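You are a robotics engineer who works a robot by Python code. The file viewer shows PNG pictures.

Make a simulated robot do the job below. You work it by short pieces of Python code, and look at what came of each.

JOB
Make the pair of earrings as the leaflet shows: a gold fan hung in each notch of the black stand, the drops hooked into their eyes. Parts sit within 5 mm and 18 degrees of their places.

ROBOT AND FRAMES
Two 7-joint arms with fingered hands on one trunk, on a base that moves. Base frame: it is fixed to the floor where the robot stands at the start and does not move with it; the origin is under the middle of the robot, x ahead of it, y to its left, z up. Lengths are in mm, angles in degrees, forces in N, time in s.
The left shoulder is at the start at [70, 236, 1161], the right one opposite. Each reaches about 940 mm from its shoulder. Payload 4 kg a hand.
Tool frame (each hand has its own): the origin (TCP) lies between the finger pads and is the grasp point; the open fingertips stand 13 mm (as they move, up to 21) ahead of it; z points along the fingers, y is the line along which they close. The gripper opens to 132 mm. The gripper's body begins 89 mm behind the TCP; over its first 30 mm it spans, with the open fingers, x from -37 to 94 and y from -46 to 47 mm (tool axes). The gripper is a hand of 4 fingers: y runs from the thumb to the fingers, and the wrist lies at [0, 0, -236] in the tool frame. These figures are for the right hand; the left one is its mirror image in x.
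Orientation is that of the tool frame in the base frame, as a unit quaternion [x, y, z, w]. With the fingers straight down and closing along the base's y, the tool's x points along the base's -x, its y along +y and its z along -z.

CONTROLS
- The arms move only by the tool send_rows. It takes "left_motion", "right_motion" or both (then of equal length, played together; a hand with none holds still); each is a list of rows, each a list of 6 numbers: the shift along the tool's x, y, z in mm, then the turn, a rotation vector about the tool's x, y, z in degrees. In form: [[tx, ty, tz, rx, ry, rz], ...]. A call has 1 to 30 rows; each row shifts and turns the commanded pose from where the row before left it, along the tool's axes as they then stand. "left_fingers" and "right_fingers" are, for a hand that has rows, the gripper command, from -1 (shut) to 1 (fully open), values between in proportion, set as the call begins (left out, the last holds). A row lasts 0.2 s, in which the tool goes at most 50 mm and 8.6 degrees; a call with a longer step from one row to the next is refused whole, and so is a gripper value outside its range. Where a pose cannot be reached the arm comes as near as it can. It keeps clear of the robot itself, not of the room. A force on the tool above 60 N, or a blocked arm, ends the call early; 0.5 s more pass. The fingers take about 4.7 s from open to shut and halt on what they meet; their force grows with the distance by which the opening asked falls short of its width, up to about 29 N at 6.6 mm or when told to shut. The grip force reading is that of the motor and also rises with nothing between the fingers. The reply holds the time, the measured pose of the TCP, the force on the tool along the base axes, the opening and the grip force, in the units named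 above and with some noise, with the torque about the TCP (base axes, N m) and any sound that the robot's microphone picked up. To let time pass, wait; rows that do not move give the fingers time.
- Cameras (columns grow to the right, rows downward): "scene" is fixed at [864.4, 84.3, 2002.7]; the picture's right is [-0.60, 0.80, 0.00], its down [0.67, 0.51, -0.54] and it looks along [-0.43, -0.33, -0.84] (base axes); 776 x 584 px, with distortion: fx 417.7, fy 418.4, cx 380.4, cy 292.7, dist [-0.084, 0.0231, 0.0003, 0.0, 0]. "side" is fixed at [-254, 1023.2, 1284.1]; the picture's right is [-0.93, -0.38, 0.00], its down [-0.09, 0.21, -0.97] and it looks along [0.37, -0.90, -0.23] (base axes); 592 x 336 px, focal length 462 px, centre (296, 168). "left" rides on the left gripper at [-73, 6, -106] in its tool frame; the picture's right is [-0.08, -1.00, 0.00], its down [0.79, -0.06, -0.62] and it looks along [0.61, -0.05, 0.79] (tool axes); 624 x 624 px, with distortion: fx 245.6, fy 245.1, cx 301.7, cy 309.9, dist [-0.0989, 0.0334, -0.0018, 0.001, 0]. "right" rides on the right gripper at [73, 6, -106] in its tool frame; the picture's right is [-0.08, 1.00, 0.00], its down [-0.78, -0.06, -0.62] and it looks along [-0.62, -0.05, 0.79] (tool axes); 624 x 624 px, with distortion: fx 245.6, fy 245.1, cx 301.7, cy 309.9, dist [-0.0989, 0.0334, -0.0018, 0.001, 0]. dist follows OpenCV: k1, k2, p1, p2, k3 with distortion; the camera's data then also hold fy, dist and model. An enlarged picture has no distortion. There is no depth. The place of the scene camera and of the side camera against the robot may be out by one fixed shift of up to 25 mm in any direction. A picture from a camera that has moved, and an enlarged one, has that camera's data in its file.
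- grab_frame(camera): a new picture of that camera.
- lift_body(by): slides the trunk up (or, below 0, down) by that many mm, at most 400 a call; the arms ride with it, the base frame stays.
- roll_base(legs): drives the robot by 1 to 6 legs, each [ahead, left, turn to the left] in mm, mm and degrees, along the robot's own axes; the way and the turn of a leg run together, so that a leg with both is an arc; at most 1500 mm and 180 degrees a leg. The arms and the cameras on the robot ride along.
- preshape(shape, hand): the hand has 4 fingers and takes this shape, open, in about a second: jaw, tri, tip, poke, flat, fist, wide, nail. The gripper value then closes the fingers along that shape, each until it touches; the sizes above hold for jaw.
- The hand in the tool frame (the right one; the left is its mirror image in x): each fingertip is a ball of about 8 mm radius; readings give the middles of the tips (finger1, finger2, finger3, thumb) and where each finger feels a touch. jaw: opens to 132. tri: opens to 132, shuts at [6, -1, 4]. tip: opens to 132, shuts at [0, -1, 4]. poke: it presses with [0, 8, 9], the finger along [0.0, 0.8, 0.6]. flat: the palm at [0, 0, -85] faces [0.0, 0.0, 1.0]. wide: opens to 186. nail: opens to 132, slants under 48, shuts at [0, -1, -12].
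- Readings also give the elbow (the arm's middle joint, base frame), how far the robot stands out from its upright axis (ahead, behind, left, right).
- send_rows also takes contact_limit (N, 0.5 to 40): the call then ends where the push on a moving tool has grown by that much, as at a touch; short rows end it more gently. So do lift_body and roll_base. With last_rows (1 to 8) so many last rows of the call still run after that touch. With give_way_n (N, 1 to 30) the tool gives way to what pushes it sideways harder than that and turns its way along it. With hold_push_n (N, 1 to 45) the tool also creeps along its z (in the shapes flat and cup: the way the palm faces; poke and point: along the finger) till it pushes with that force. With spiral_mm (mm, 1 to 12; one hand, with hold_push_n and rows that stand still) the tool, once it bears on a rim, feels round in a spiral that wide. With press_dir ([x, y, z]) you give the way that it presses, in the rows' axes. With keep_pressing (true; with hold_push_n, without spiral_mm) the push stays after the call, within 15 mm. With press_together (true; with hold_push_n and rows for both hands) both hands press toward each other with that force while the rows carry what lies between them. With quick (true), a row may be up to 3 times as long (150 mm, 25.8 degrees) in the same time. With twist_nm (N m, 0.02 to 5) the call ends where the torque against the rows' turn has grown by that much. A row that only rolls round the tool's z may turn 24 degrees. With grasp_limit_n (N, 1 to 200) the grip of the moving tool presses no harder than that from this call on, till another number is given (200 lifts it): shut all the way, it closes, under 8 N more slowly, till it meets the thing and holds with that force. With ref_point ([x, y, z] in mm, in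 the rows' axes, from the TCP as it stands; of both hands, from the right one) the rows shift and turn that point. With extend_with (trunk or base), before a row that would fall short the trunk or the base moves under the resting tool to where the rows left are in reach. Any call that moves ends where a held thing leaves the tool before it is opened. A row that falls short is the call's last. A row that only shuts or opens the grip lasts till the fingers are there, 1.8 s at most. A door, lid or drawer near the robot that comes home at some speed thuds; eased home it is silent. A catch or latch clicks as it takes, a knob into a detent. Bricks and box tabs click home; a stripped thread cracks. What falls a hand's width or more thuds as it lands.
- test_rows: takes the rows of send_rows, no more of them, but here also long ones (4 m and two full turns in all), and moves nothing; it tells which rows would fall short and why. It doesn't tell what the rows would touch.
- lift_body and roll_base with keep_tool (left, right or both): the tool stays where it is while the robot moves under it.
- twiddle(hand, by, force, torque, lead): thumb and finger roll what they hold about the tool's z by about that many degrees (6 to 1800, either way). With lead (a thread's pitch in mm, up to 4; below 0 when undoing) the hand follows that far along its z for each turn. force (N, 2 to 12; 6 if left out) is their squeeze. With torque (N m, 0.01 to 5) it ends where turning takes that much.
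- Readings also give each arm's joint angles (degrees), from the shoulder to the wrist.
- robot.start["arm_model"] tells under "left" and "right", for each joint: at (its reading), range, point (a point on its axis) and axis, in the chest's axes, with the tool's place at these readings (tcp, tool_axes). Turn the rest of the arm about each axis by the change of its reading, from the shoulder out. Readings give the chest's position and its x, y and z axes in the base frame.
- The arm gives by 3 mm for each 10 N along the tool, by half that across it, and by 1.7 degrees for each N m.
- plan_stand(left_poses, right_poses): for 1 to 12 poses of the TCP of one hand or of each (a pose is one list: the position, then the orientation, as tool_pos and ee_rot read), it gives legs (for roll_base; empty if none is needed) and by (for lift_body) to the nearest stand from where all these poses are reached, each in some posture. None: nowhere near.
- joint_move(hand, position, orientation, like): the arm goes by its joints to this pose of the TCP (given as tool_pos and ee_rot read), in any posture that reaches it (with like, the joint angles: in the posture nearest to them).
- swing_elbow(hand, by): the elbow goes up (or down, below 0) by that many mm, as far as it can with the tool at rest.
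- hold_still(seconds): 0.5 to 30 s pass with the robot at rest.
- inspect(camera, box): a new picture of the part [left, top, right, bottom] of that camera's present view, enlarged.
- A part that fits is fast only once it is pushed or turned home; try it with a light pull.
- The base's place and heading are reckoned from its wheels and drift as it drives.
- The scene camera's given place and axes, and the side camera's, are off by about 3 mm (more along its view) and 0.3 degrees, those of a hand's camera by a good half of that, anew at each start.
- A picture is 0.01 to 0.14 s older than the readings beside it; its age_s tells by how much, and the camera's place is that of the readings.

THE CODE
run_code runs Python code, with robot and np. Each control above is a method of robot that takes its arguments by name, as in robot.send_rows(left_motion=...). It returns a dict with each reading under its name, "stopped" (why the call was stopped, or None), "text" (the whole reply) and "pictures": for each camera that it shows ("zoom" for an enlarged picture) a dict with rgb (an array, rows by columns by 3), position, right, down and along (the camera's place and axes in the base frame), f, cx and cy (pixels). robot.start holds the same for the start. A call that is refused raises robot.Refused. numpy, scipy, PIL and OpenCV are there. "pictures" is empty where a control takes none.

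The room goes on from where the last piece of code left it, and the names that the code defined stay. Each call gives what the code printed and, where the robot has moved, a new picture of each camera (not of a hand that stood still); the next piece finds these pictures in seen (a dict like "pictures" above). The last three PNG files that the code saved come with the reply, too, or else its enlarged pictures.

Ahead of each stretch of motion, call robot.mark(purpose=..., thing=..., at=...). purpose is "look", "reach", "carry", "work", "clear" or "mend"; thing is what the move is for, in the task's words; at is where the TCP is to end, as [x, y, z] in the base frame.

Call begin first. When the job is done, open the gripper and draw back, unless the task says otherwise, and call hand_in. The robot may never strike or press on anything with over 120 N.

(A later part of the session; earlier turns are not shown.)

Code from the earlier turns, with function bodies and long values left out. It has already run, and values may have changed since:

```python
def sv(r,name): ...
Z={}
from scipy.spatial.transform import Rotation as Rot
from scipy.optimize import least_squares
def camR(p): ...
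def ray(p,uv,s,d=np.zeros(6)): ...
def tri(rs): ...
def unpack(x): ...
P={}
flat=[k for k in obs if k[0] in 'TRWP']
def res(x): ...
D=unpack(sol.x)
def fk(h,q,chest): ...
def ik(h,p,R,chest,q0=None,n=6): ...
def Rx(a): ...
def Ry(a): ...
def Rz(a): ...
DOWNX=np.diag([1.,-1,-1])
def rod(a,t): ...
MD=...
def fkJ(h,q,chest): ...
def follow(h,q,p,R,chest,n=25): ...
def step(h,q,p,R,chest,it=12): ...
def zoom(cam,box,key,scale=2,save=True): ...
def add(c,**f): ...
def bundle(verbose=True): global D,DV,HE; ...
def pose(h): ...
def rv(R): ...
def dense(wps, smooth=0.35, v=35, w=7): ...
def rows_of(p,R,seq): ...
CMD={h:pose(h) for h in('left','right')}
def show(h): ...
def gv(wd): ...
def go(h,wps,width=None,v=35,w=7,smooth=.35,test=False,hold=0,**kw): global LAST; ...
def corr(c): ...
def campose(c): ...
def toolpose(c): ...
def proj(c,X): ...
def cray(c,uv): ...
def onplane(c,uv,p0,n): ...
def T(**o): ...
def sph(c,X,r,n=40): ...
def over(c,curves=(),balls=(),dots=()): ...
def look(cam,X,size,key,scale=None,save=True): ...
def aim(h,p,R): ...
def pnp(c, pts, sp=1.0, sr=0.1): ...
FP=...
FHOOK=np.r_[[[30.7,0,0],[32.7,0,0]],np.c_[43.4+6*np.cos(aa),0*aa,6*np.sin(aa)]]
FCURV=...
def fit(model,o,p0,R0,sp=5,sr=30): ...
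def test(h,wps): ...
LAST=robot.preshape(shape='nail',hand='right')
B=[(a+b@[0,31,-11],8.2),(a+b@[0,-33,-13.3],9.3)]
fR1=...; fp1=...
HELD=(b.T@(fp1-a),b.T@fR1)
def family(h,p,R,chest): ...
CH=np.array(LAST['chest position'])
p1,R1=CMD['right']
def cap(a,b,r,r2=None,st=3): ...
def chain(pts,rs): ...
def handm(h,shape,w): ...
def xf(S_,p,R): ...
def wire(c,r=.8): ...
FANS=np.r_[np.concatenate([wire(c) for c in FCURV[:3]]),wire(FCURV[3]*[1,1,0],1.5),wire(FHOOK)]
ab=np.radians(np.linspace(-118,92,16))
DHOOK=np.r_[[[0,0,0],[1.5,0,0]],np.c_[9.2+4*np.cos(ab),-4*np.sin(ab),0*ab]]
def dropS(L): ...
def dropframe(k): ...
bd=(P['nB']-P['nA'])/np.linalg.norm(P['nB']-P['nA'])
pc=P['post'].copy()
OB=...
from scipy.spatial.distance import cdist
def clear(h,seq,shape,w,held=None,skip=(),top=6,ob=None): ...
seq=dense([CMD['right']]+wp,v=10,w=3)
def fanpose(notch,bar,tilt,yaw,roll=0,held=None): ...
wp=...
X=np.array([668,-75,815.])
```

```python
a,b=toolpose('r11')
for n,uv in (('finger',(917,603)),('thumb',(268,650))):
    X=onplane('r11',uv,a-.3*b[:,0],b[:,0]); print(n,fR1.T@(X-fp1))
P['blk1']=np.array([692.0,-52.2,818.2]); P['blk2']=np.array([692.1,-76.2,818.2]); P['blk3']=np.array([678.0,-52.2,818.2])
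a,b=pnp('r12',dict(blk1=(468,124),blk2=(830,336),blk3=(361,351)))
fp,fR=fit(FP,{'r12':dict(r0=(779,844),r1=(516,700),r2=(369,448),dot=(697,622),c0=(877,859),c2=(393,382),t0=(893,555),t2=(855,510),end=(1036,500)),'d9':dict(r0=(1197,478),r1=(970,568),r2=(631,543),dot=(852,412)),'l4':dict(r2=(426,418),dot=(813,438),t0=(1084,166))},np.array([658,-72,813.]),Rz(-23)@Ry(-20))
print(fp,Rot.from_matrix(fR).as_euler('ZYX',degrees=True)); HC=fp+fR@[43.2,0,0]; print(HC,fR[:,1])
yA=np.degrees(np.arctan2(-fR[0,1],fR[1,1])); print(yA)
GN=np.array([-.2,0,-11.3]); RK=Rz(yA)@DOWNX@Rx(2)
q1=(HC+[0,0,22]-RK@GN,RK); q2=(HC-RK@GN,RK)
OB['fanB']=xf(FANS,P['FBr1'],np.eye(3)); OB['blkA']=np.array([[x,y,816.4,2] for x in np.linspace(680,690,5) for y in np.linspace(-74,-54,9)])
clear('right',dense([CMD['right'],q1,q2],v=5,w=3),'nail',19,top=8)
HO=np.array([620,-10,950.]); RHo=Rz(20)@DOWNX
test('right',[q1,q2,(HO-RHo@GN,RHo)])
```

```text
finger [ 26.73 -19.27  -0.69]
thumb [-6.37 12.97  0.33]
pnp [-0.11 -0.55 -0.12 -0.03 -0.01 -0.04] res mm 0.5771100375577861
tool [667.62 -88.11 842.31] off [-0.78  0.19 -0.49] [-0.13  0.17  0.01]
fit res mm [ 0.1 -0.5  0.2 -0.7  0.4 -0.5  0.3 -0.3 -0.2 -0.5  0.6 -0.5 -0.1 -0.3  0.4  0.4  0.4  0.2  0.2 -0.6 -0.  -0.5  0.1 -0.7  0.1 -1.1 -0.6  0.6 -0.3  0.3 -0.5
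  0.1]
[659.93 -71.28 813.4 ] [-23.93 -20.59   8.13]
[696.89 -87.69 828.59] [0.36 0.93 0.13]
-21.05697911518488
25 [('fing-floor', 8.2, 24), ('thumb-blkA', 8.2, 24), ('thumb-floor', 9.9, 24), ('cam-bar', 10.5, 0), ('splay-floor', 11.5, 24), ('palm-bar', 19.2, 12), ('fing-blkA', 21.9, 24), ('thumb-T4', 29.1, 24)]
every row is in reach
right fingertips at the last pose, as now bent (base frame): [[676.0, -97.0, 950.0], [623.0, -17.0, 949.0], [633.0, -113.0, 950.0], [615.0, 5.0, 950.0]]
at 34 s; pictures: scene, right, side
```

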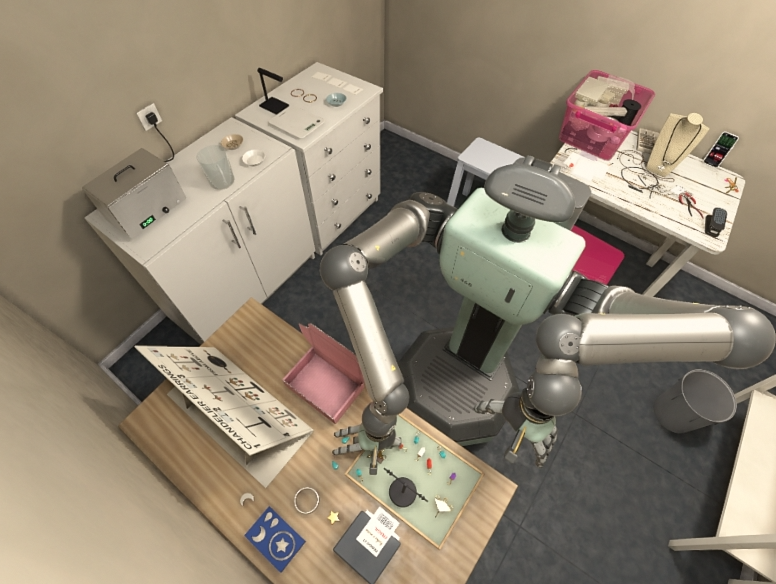

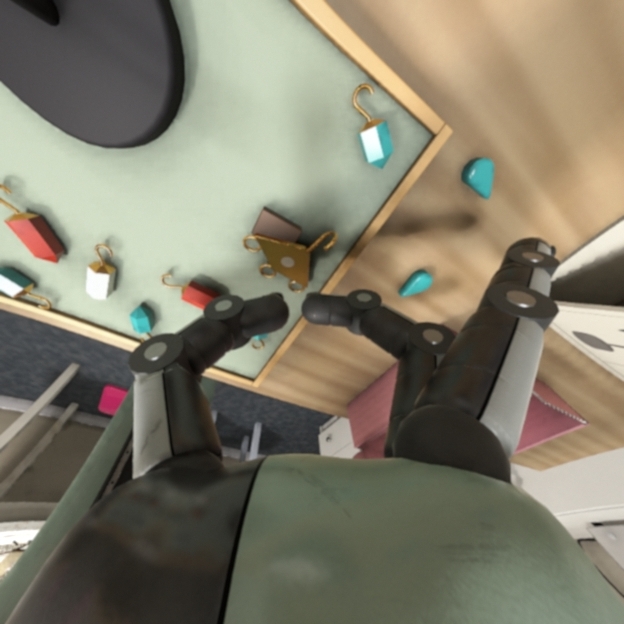

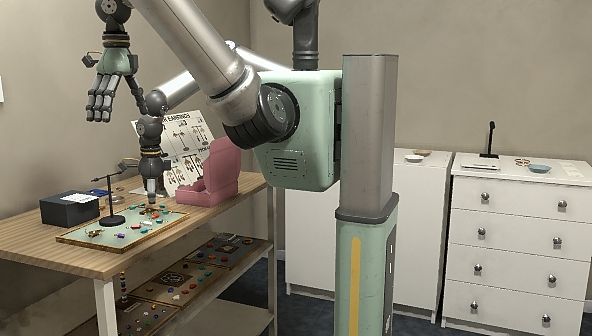

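```python
robot.mark(purpose='mend',thing='gold fan',at=[float(x) for x in q2[0]])
HC=HC+[0,0,.3]; q1=(HC+[-3,0,22]-RK@GN,RK); q2=(HC-RK@GN,RK)
go('right',[aim('right',*q1),aim('right',*q2)],width=16,v=10,w=8)
look('right',HC+[-8,0,0],70,'r12',2); look('side',HC,40,'d9',2); look('left',HC,60,'l4',1.5)
```

```text
t 36.3 stop None pos [698.8 -87.6 818. ] err [ 0.8  -0.02 -0.09] [-0.24  0.33 -0.14] F [-0.3, 0.1, 0.3] w 15.2 gf 0.0 
 tips [[23.0, 102.4, -12.3], [0.6, 15.5, -11.0], [-23.0, 101.8, -11.4], [-0.6, -18.2, -12.3]] q [103.8, 6.0, -120.4, 75.2, -63.0, 20.4, -88.1] elbow [512.3, -307.2, 1228.3] chest [104.5, -58.8, 1161.5]
 > right joints allow a turn about the tool's z of: [270.0, -100.0]
at 36 s; pictures: scene, right, side, r12.png, d9.png, l4.png
```

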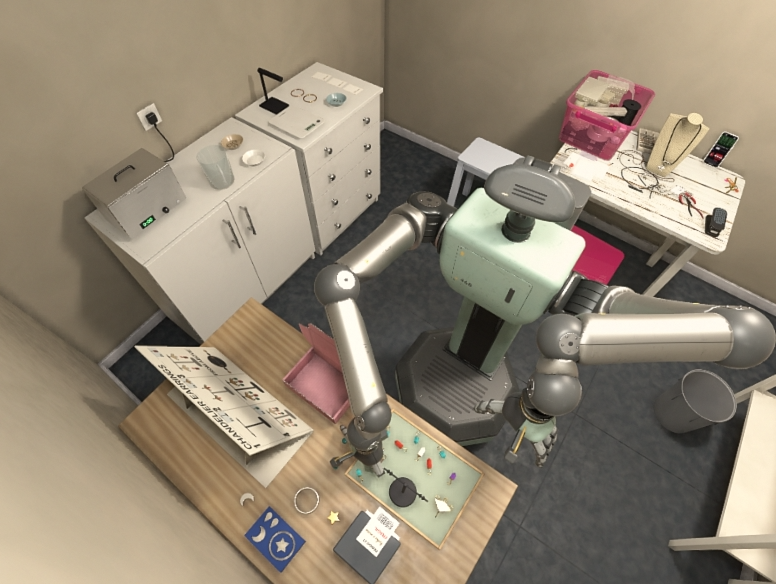

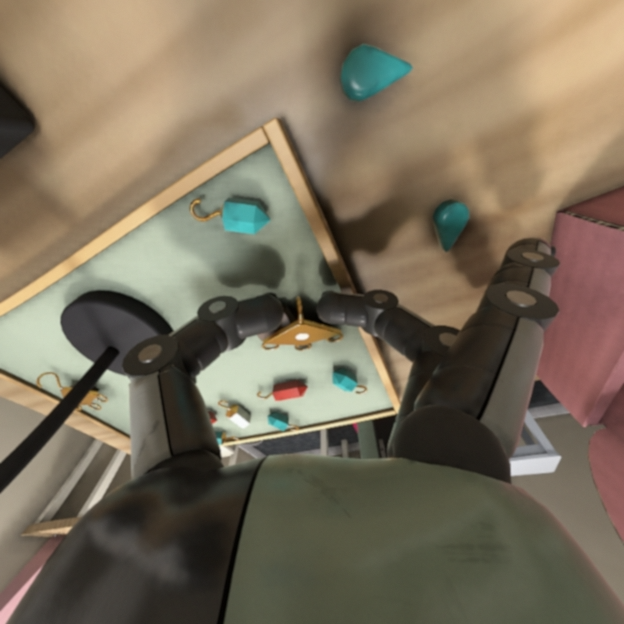

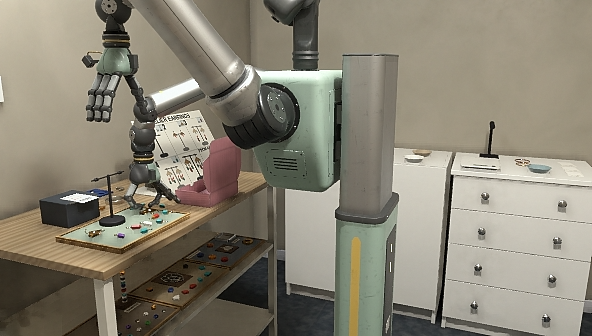

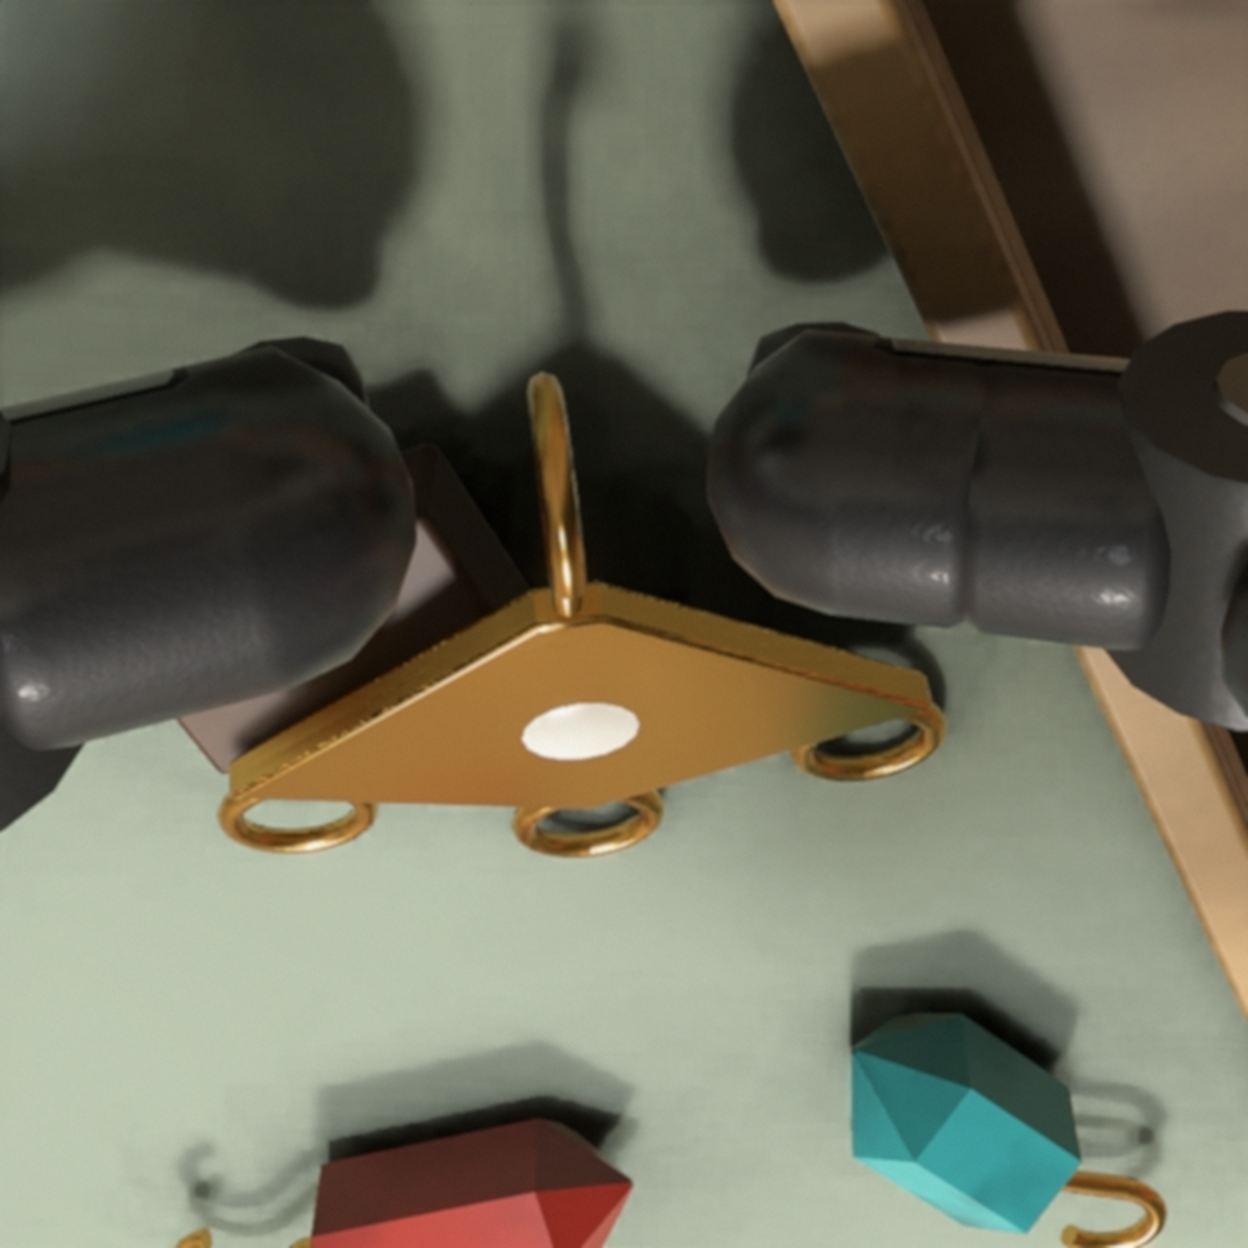

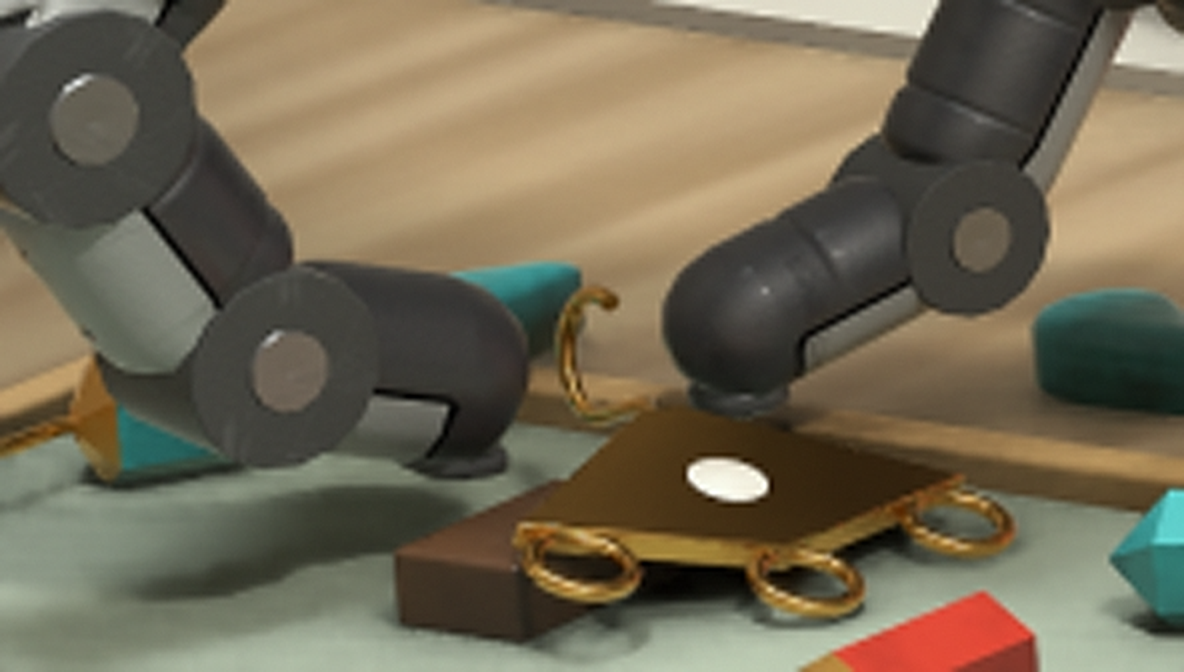

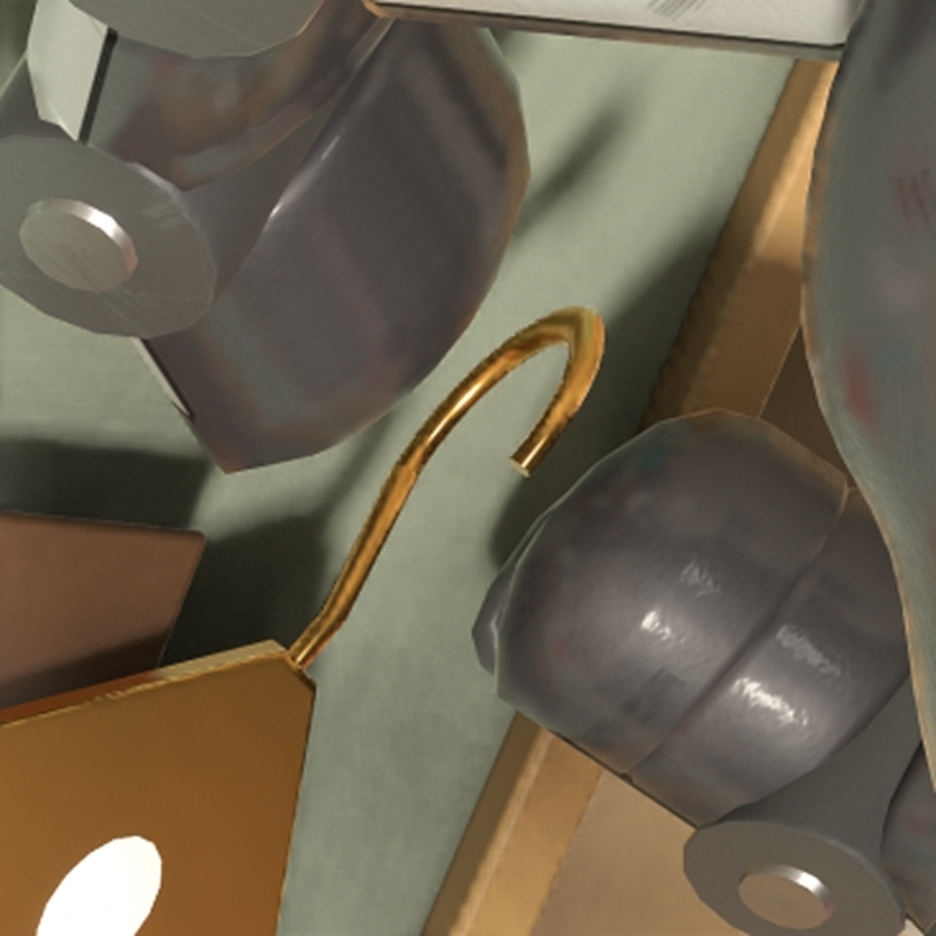

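```python
p1,R1=CMD['right']
go('right',[(p1+R1@[-.5,0,1.0],R1)],width=0,hold=3,grasp_limit_n=3)
look('right',HC+[-8,0,0],70,'r12',1.5); look('side',HC,40,'d9',2); look('left',HC,60,'l4',1.5)
```

```text
t 38.4 stop None pos [697.3 -86.2 816.5] err [-0.25  1.16 -0.59] [-0.24  0.33 -0.03] F [-0.5, -1.1, -0.2] w 0.1 gf 2.6 
 tips [[22.9, 96.1, -6.1], [0.5, 5.1, -11.0], [-23.8, 93.4, -3.3], [0.3, -8.2, -12.6]] q [103.8, 6.0, -120.3, 75.3, -63.0, 20.3, -88.0] elbow [514.6, -301.8, 1229.4] chest [104.6, -58.8, 1161.5]
 > left_mean force: [-0.09, 0.01, 0.01]
 > right_mean force: [-0.06, 0.04, -0.17]
 > right_touch: [-, [0.6, 0.0, -9.9], -, [1.3, -1.2, -12.4]]
 > right joints allow a turn about the tool's z of: [270.0, -100.0]
at 38 s; pictures: scene, right, side, r12.png, d9.png, l4.png
```

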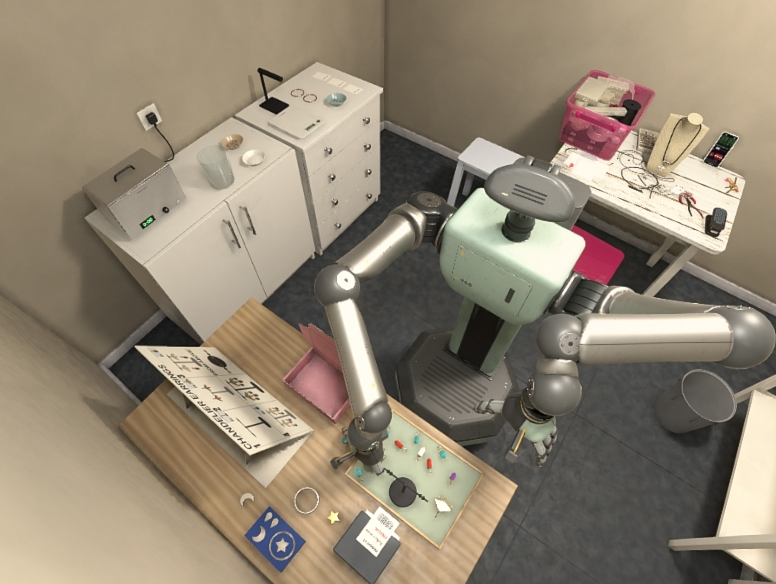

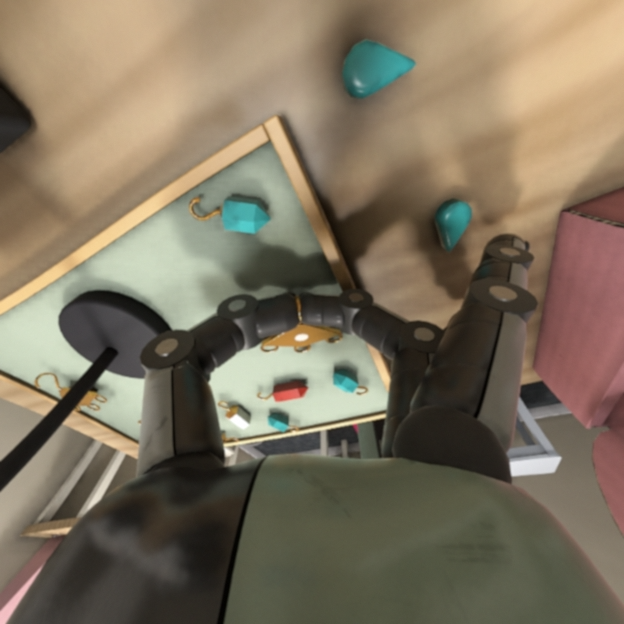

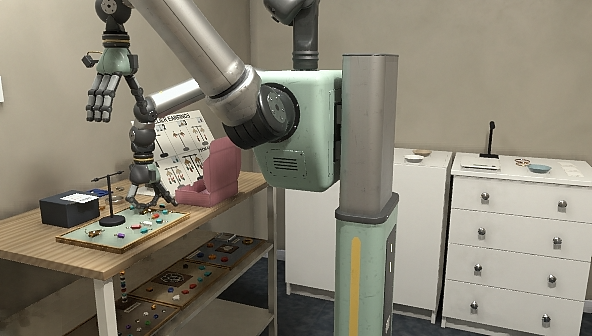

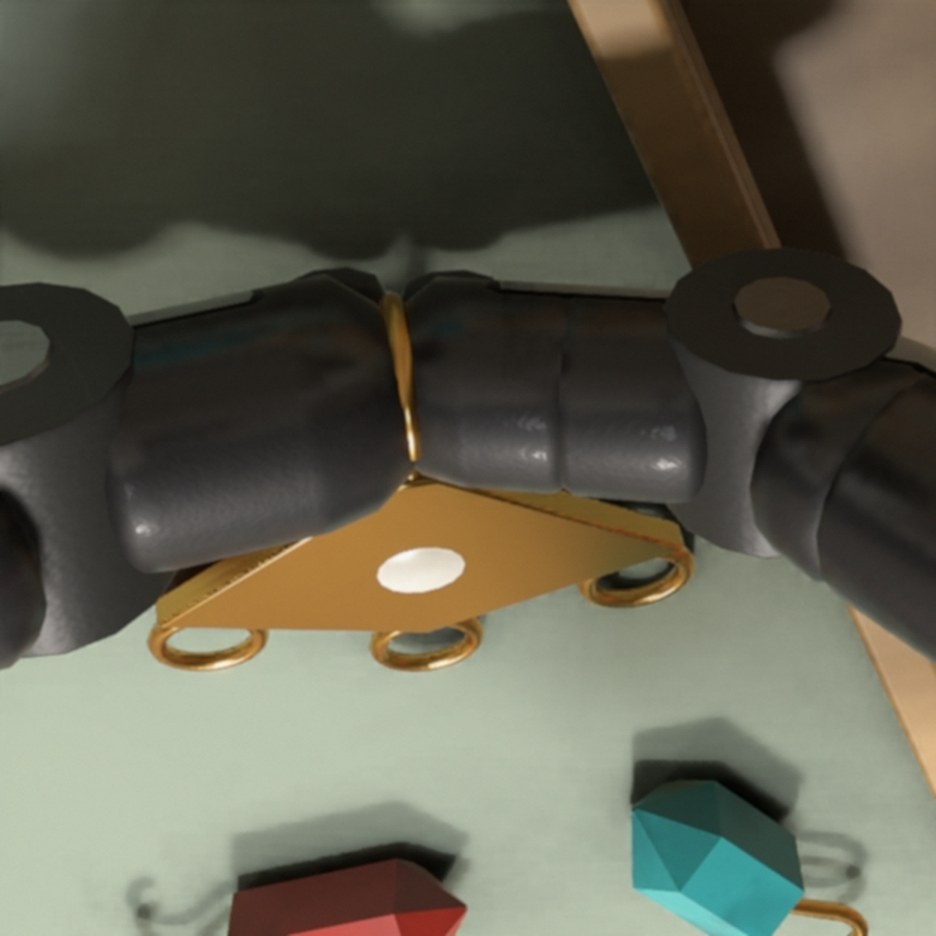

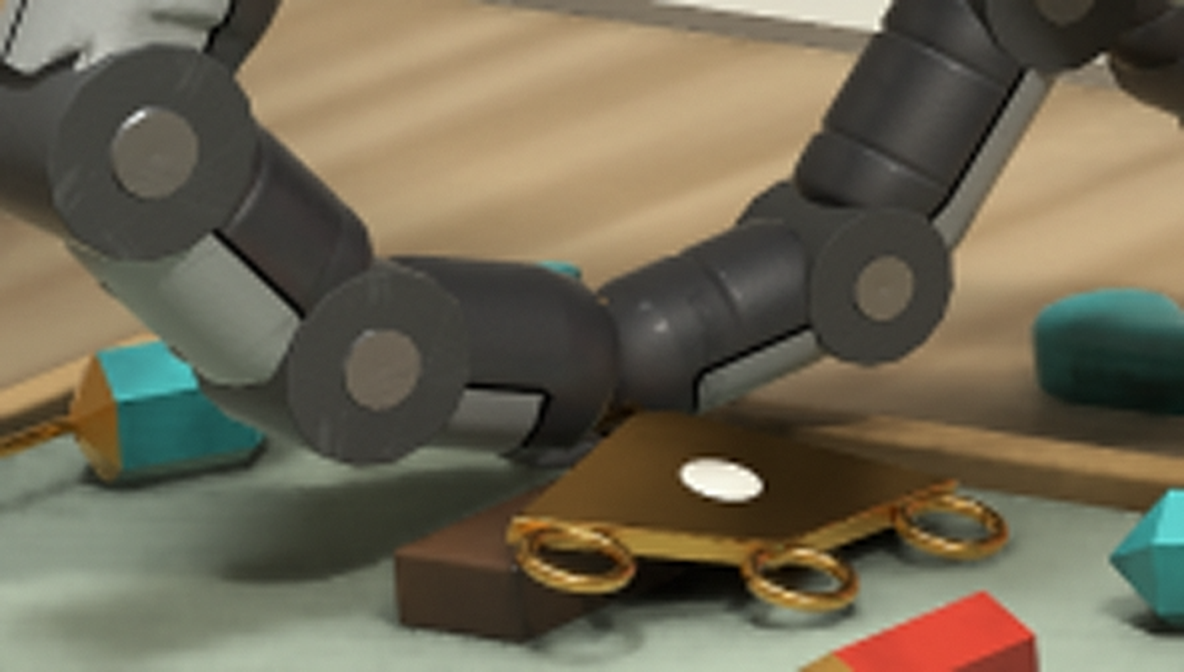

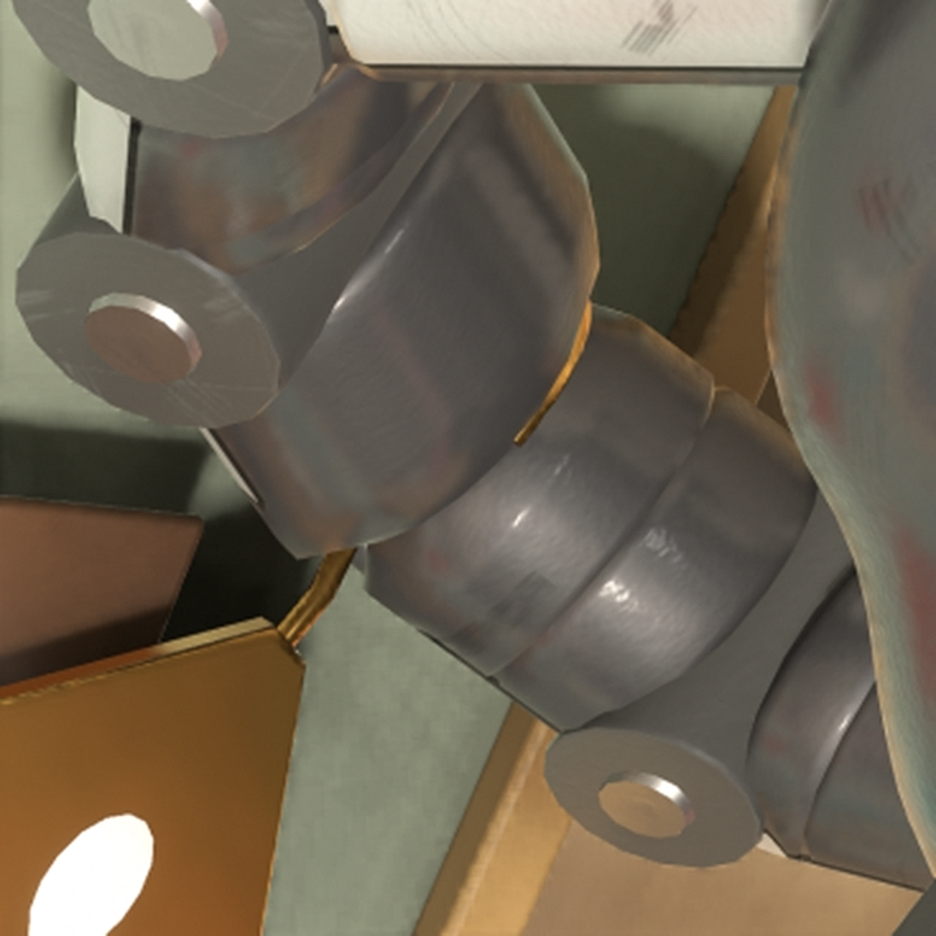

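```python
robot.mark(purpose='carry',thing='gold fan',at=[620,-10,940])
p1,R1=CMD['right']; uh=Rz(yA)@[1,0,0]
go('right',[(p1+[0,0,14]-uh*5,R1)],v=4)
look('right',HC+[-12,0,10],70,'r12',1.5); look('side',HC+[-10,5,5],50,'d9',2)
```

```text
t 39.7 stop None pos [695.  -85.  830.5] err [ 2.12  0.57 -0.59] [-0.15  0.19 -0.03] F [-1.4, 0.8, 0.1] w 0.1 gf 3.4 
 tips [[22.9, 96.1, -6.1], [0.5, 5.1, -11.0], [-23.8, 93.4, -3.3], [0.3, -8.2, -12.6]] q [105.2, 6.5, -119.4, 76.7, -64.0, 20.7, -87.4] elbow [508.8, -306.2, 1239.1] chest [104.6, -58.8, 1161.5]
 > right_touch: [-, [1.3, 0.5, -11.2], -, [1.0, -1.3, -11.5]]
 > right joints allow a turn about the tool's z of: [270.0, -100.0]
at 40 s; pictures: scene, right, side, r12.png, d9.png
```

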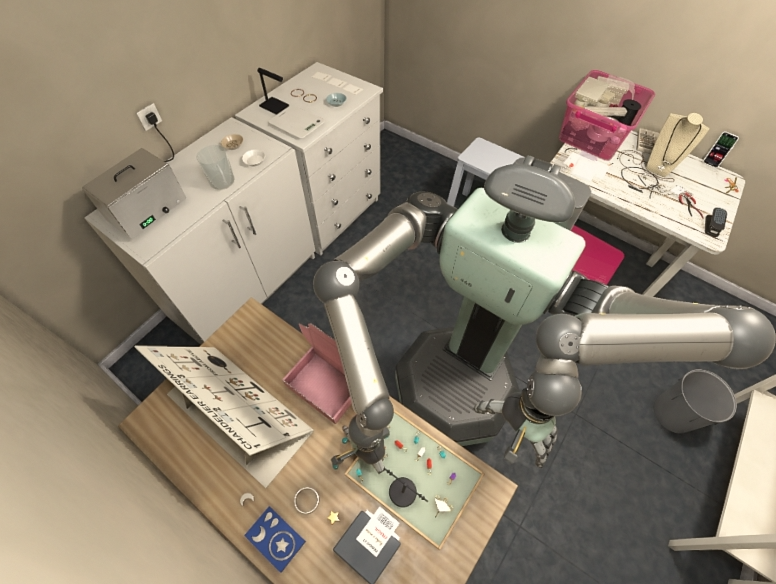

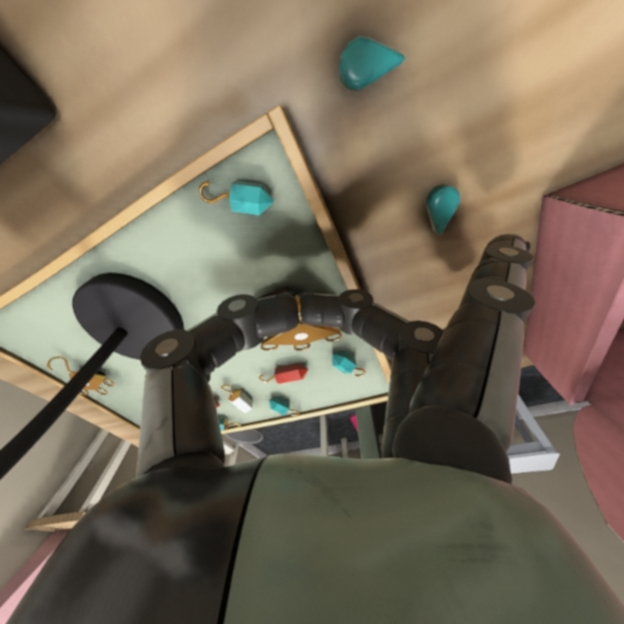

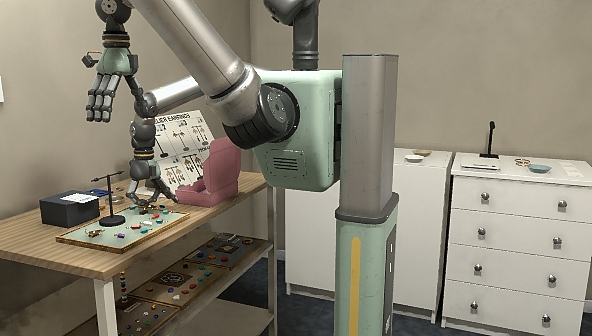

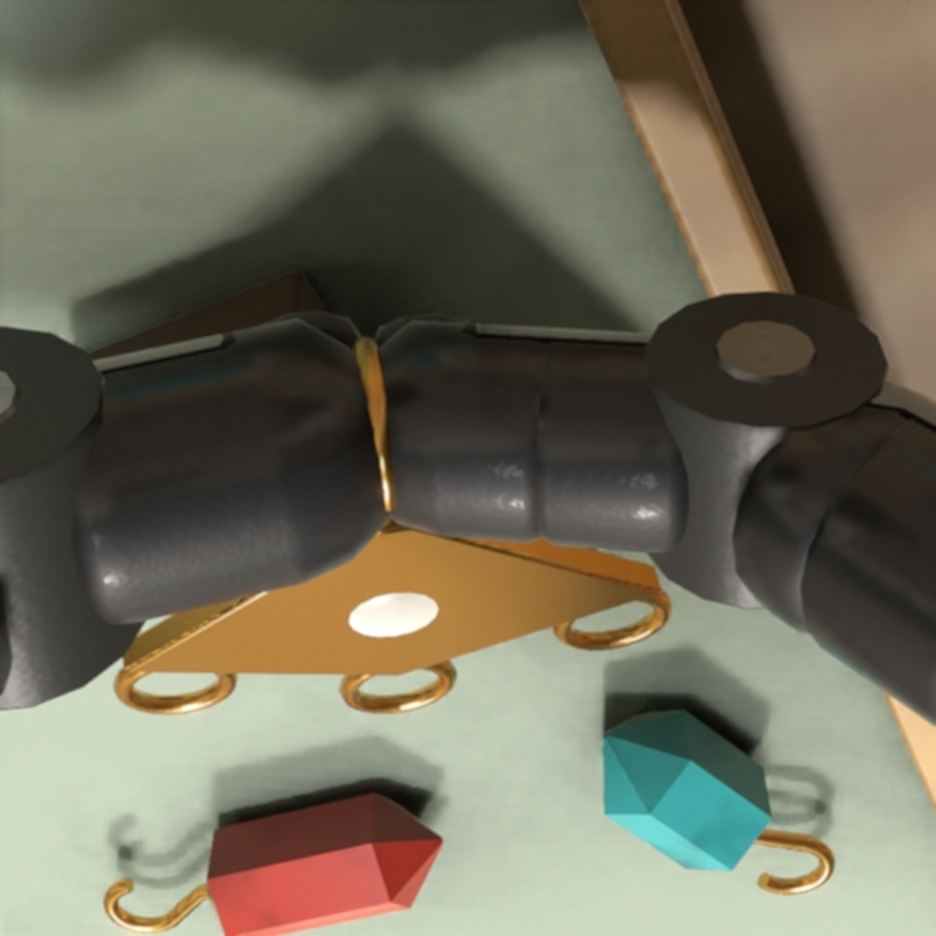

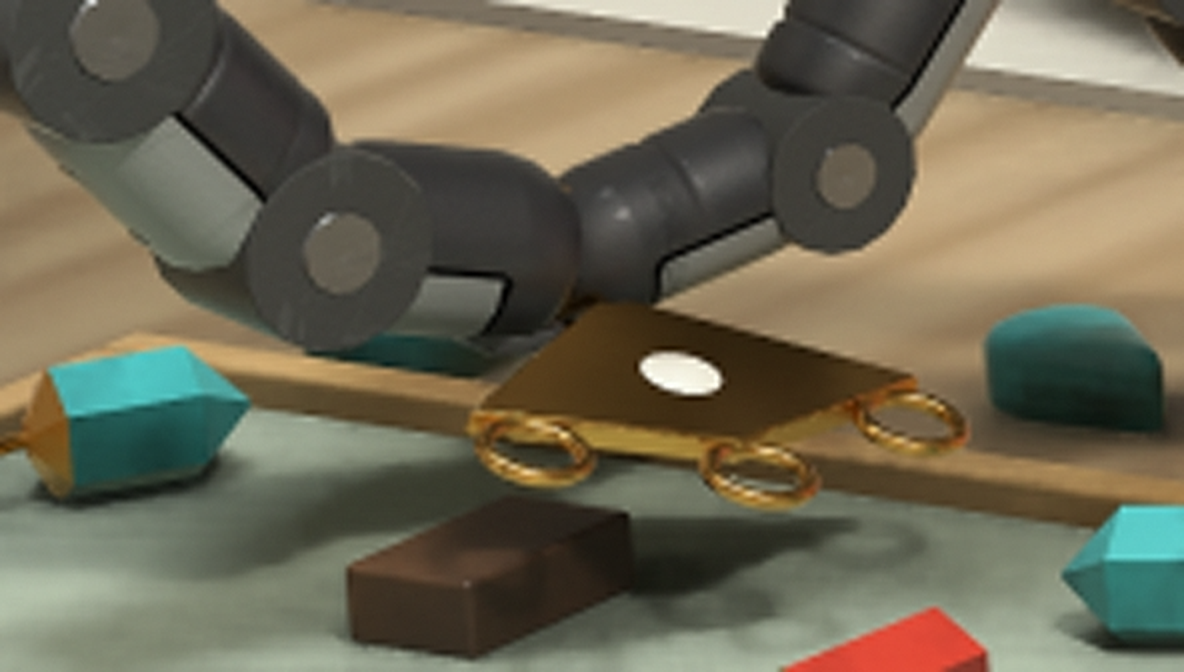

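```python
a,b=toolpose('r12')
fp1,fR1=fit(FP,{'r12':dict(r0=(612,620),r1=(398,683),r2=(175,686),dot=(393,614),c0=(660,590),c2=(122,670)),'d9':dict(r0=(911,426),r1=(759,478),r2=(534,456),dot=(681,376))},fp+[-4,2,14],fR)
HR=(b.T@(fp1-a),b.T@fR1); print(HR[0],Rot.from_matrix(fR1).as_euler('ZYX',degrees=True))
def grip(h,e,gp=(16.5,0,0)):
    # fan frame in the tool frame for a pinch across the plate, hand on the outer side, thumb on the dot side
    Rt=np.array([[-1,0,0],[0,0,-1],[0,-1,0.]]).T if h=='left' else np.array([[1,0,0],[0,0,-1],[0,1,0.]]).T
    Rt=Rz(-e if h=='left' else e)@Rt
    return np.array([0,-.7,-11.3])-Rt.T@np.array(gp),Rt.T
def fam(h,p,R,j3s=(-140,-125,-110,-90,-70,-50,-30)):
    lo,hi=MD[h]['rg'].T; idx=[0,1,3,4,5,6]; x0=np.array([100,40,90,0,20,0.]); out=[]
    for j3 in j3s:
        for j7 in (x0[5],170,0):
            x0[5]=j7
            def f(x):
                X,Rr,_,_=fkJ(h,np.insert(x,2,j3),CH); return np.r_[X-p,rv(Rr@R.T)*3]
            s=least_squares(f,x0,bounds=(lo[idx]-[0,0,0,0,0,200],hi[idx]+[0,0,0,0,0,200]),max_nfev=30)
            if s.cost<.1: x0=s.x.copy(); q=np.insert(s.x,2,j3); q[6]%=360; print('   ',q.round(0),fkJ(h,q,CH)[2][3].round(0)); break
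for e,t,y in((0,0,15),(25,0,15),(25,10,25)):
    print('left hang',e,t,y); fam('left',*fanpose('nB',[46,0,0],t,y,0,grip('left',e)))
P['HO']=np.array([630,0,960.])
for e,t,y in((25,70,20),(25,35,20)):
    print('left take',e,t,y); fam('left',*fanpose('HO',[43,0,0],t,y,0,grip('left',e)))
for e,t,y in((25,0,-15),):
    print('right hang',e,t,y); fam('right',*fanpose('nA',[46,0,0],t,y,0,grip('right',e)))
for e,t,y in((25,90,-20),(25,50,-20)):
    print('right take',e,t,y); fam('right',*fanpose('HO',[43,0,0],t,y,0,grip('right',e)))
```

```text
fit res mm [-0.4 -0.3 -0.2 -0.  -0.  -0.4 -0.3 -0.1 -0.9  0.2  0.7 -0.   0.3 -0.1  0.3 -0.2  0.2 -0.2  0.1 -0.3]
[-41.26  -2.19   3.57] [-23.47 -17.57   9.57]
left hang 0 0 15
    [  88.   46. -140.   81.   55.   37.  187.] [ 424.  414. 1130.]
    [  81.   52. -125.   84.   41.   42.  179.] [ 401.  434. 1110.]
    [  74.   55. -110.   86.   27.   45.  171.] [ 382.  445. 1089.]
    [ 62.  57. -90.  87.  10.  46. 160.] [ 363.  450. 1061.]
    [ 50.  56. -70.  87.  -7.  46. 150.] [ 348.  447. 1031.]
    [ 40.  51. -50.  86. -27.  45. 138.] [338. 434. 995.]
    [ 33.  43. -30.  82. -49.  39. 125.] [337. 403. 955.]
left hang 25 0 15
    [ 108.   51. -140.   95.   12.   33.  173.] [ 403.  433. 1211.]
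    [  99.   55. -125.   95.   -1.   34.  166.] [ 390.  448. 1181.]
    [  90.   58. -110.   95.  -12.   33.  160.] [ 381.  455. 1153.]
    [ 77.  59. -90.  94. -25.  32. 153.] [ 373.  457. 1116.]
    [ 64.  57. -70.  93. -38.  29. 146.] [ 368.  452. 1079.]
    [ 52.  52. -50.  91. -52.  24. 139.] [ 367.  437. 1037.]
    [ 43.  44. -30.  88. -68.  16. 131.] [370. 406. 990.]
left hang 25 10 25
    [ 108.   53. -140.  100.   11.   25.  184.] [ 391.  443. 1210.]
    [ 100.   58. -125.  101.   -0.   26.  179.] [ 378.  457. 1179.]
    [  90.   60. -110.  100.  -10.   26.  174.] [ 368.  464. 1151.]
    [ 76.  62. -90. 100. -21.  24. 168.] [ 359.  467. 1115.]
    [ 62.  60. -70.  99. -32.  22. 162.] [ 352.  463. 1078.]
    [ 49.  56. -50.  98. -45.  19. 156.] [ 348.  450. 1036.]
    [ 39.  47. -30.  96. -60.  13. 149.] [348. 421. 987.]
left take 25 70 20
    [ 101.   47. -140.  103.   30.   42.  243.] [ 421.  418. 1188.]
    [  93.   53. -125.  103.   16.   43.  236.] [ 403.  438. 1157.]
    [  84.   56. -110.  104.    3.   44.  230.] [ 388.  447. 1127.]
    [ 70.  57. -90. 104. -13.  43. 223.] [ 374.  451. 1089.]
    [ 57.  55. -70. 103. -28.  42. 216.] [ 363.  445. 1050.]
    [ 45.  50. -50. 101. -45.  39. 208.] [ 355.  428. 1005.]
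    [ 35.  40. -30.  98. -64.  32. 200.] [351. 390. 953.]
left take 25 35 20
    [ 109.   50. -140.  111.   14.   28.  206.] [ 404.  431. 1216.]
    [  99.   55. -125.  111.    2.   28.  201.] [ 389.  448. 1180.]
    [  89.   58. -110.  111.   -9.   28.  197.] [ 378.  457. 1148.]
    [ 74.  60. -90. 111. -20.  27. 192.] [ 367.  460. 1108.]
    [ 60.  58. -70. 110. -32.  25. 187.] [ 358.  456. 1067.]
    [ 46.  53. -50. 109. -46.  22. 182.] [ 350.  440. 1020.]
    [ 35.  44. -30. 107. -63.  17. 176.] [346. 405. 964.]
right hang 25 0 -15
    [ 106.   26. -140.   95.   20.   12.  187.] [ 486. -429. 1230.]
    [  98.   33. -125.   96.    6.   14.  178.] [ 477. -460. 1190.]
    [  89.   36. -110.   96.   -6.   14.  171.] [ 468. -477. 1149.]
    [ 77.  38. -90.  95. -21.  12. 162.] [ 456. -484. 1095.]
    [ 64.  36. -70.  94. -36.   8. 153.] [ 444. -475. 1041.]
    [ 52.  30. -50.  92. -51.   2. 144.] [ 431. -447.  987.]
    [ 43.  20. -30.  89. -67.  -8. 134.] [ 418. -397.  938.]
right take 25 90 -20
    [  95.   29. -140.   97.   47.   30.  270.] [ 486. -445. 1167.]
    [  88.   36. -125.   98.   31.   34.  262.] [ 467. -477. 1132.]
    [  79.   40. -110.   99.   16.   36.  254.] [ 449. -495. 1097.]
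    [ 66.  42. -90. 100.  -3.  37. 245.] [ 428. -503. 1050.]
    [ 54.  40. -70.  99. -21.  35. 236.] [ 408. -494. 1002.]
    [ 42.  34. -50.  97. -41.  31. 226.] [ 390. -467.  952.]
    [ 33.  23. -30.  94. -63.  24. 216.] [ 374. -414.  904.]
right take 25 50 -20
    [ 105.   31. -140.  105.   28.   20.  229.] [ 475. -456. 1217.]
    [  96.   38. -125.  106.   13.   22.  222.] [ 462. -487. 1176.]
    [  86.   42. -110.  106.   -0.   22.  216.] [ 449. -504. 1135.]
    [ 73.  43. -90. 106. -16.  22. 209.] [ 433. -511. 1081.]
    [ 59.  41. -70. 105. -32.  19. 202.] [ 417. -502. 1027.]
    [ 46.  35. -50. 103. -49.  15. 194.] [ 401. -475.  971.]
    [ 36.  24. -30. 101. -68.   7. 187.] [ 385. -420.  917.]
at 40 s; pictures: none, as the robot has not moved
```

```python
for n,u,v in (('box',(640,745),(412,486)),('box2',(563,873),(242,457)),('lab',(580,637),(607,441)),('lab2',(636,686),(507,477)),('lab3',(639,727),(432,487))):
    print(n,tri([ray(Z['stb'],u,1.5,D['s']),ray(Z['dsb'],v,3,D['d'])])[0])
OB['box']=np.array([[x,y,z,4] for x in(794,805,830) for y in range(-12,101,8) for z in range(810,872,8)]+[[x,y,872,2] for x in(765,775,785) for y in range(15,85,5)])
HL=grip('left',0)
for t,y in((15,20),(12,25)):
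    seq=[fanpose('nB',br,t,y,0,HL) for br in([38,-30,12],[38,0,14],[38.7,0,4],[42,0,0],[46,0,0])]; clear('left',seq,'nail',2,xf(FANS,*HL))
P['HO']=np.array([635,-20,930.])
for e in (0,-10):
    HL=grip('left',e); rp=fanpose('HO',[43,0,0],62,20,0,HR); lp=fanpose('HO',[43,0,0],62,20,0,HL)
    RH_={k:xf(v,*rp) for k,v in handm('right','nail',-4).items()}
    clear('left',[lp,(lp[0]-40*lp[1][:,2],lp[1])],'nail',22,ob=RH_); clear('left',[lp],'nail',22); print(rp[0],rp[1][:,2],lp[0],lp[1][:,2])
clear('right',dense([CMD['right'],rp],v=8),'nail',0,xf(FANS,*HR))
```

```text
box [816.42  98.65 871.91]
box2 [922.9  100.14 873.99]
lab [783.17  11.87 873.79]
lab2 [784.39  72.07 872.65]
lab3 [807.87  92.27 870.96]
5 [('splay-box', -1.6, 4), ('held-bar', 0.6, 4), ('thumb-bar', 8.3, 1), ('held-post', 13.6, 4), ('fing-bar', 14.1, 2), ('thumb-post', 30.2, 3)]
5 [('held-bar', 0.5, 4), ('splay-box', 5.2, 4), ('thumb-bar', 8.3, 1), ('fing-bar', 13.9, 2), ('held-post', 14.6, 4), ('thumb-post', 28.9, 4)]
2 [('splay-floor', -4.3, 1), ('thumb-thumb', 11.5, 1), ('thumb-fing', 16.2, 0), ('palm-thumb', 17.1, 0), ('fing-thumb', 18.3, 0), ('fing-fing', 19.2, 0)]
1 [('splay-floor', -4.3, 0), ('splay-R1', -0.8, 0), ('splay-W', 12.3, 0), ('splay-base', 14.6, 0), ('splay-T2', 22.7, 0), ('splay-R2', 31.0, 0)]
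[637.53 -21.23 920.86] [ 0.21 -0.06 -0.98] [617.19 -38.51 916.94] [ 0.34 -0.94  0.  ]
2 [('splay-floor', -7.5, 1), ('thumb-thumb', 14.7, 0), ('thumb-fing', 16.4, 0), ('fing-thumb', 18.1, 0), ('fing-fing', 19.1, 0), ('palm-thumb', 27.7, 0)]
1 [('splay-floor', -4.2, 0), ('splay-R1', -1.9, 0), ('splay-base', 13.3, 0), ('splay-W', 13.4, 0), ('splay-T2', 18.3, 0), ('fing-W', 32.3, 0)]
[637.53 -21.23 920.86] [ 0.21 -0.06 -0.98] [618.76 -37.75 917.86] [ 0.48 -0.87  0.08]
17 [('palm-bar', 12.0, 3), ('held-floor', 15.5, 0), ('thumb-blkA', 19.0, 0), ('held-T1', 19.1, 1), ('held-blkA', 19.2, 0), ('fing-blkA', 22.7, 0)]
at 40 s; pictures: none, as the robot has not moved
```

```python
OB['box']=np.array([[x,y,z,4] for x in(820,830,845) for y in range(-9,96,8) for z in range(812,870,8)]+[[x,y,873,2] for x in(785,795,808) for y in range(10,75 if x<800 else 92,5)])
def go2(wl,wr,widths={},v=25,w=6,test=False,**kw):
    global LAST
    W={'left':wl,'right':wr}; sq={h:dense([CMD[h]]+list(W[h]),.35,v,w) for h in W}; n=max(len(s) for s in sq.values())
    for h in W:
        k=1
        while len(sq[h])<n: k*=.98; sq[h]=dense([CMD[h]]+list(W[h]),.35,v*k,w*k)
        assert len(sq[h])==n<=30
    a={h+'_motion':rows_of(*CMD[h],sq[h]) for h in W}
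    if test: print(n,robot.test_rows(**a)['text']); return sq
    a.update({h+'_fingers':gv(x) for h,x in widths.items()})
    LAST=robot.send_rows(**a,**kw)
    for h in W: CMD[h]=pose(h) if LAST['stopped'] else sq[h][-1]; show(h)
P['HO']=np.array([625,-10,965.]); HL=grip('left',0)
rp=fanpose('HO',[43,0,0],66,20,0,HR); lp=fanpose('HO',[43,0,0],66,20,0,HL)
p1,R1=CMD['right']
wr=[(p1+[-25,5,30],R1),rp]; wl=[(lp[0]-110*lp[1][:,2]+[0,0,35],Rot.from_rotvec(-.2*Rot.from_matrix(lp[1]@CMD['left'][1].T).as_rotvec()).as_matrix()@lp[1]),(lp[0]-42*lp[1][:,2],lp[1])]
sq=go2(wl,wr,test=True,v=18,w=5)
print(min((cdist((A:=np.concatenate([xf(v,*l) for v in handm('left','tip',132-min(110,i*5.6)).values()]))[:,:3],(B:=np.concatenate([xf(v,*r) for v in handm('right','nail',0).values()]))[:,:3])-A[:,3:]-B[:,3]).min() for i,(l,r) in enumerate(zip(sq['left'],sq['right']))))
clear('left',sq['left'],'nail',40); clear('right',sq['right'],'nail',0,xf(FANS,*HR))
go2(wl+[lp],wr,test=True);
```

```text
20 every row is in reach
left fingertips at the last pose, as now bent (base frame): [[642.0, 23.0, 897.0], [622.0, 16.0, 887.0], [602.0, 9.0, 878.0], [564.0, -4.0, 1024.0]]
right fingertips at the last pose, as now bent (base frame): [[678.0, -93.0, 975.0], [627.0, -14.0, 967.0], [635.0, -105.0, 968.0], [623.0, -2.0, 967.0]]
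12.017147825469758
20 [('splay-W', 19.5, 19), ('splay-R2', 22.9, 19), ('splay-floor', 30.6, 19), ('splay-T3', 36.7, 17), ('splay-T2', 39.0, 19), ('splay-base', 46.4, 19)]
20 [('held-floor', 16.7, 0), ('held-T1', 18.2, 1), ('thumb-blkA', 20.0, 0), ('palm-bar', 20.1, 0), ('held-blkA', 20.5, 0), ('fing-blkA', 24.3, 0)]
18 every row is in reach
left fingertips at the last pose, as now bent (base frame): [[656.0, -17.0, 897.0], [636.0, -24.0, 887.0], [617.0, -31.0, 878.0], [578.0, -44.0, 1024.0]]
right fingertips at the last pose, as now bent (base frame): [[678.0, -93.0, 975.0], [627.0, -15.0, 967.0], [634.0, -105.0, 968.0], [622.0, -2.0, 967.0]]
at 40 s; pictures: scene, side
```

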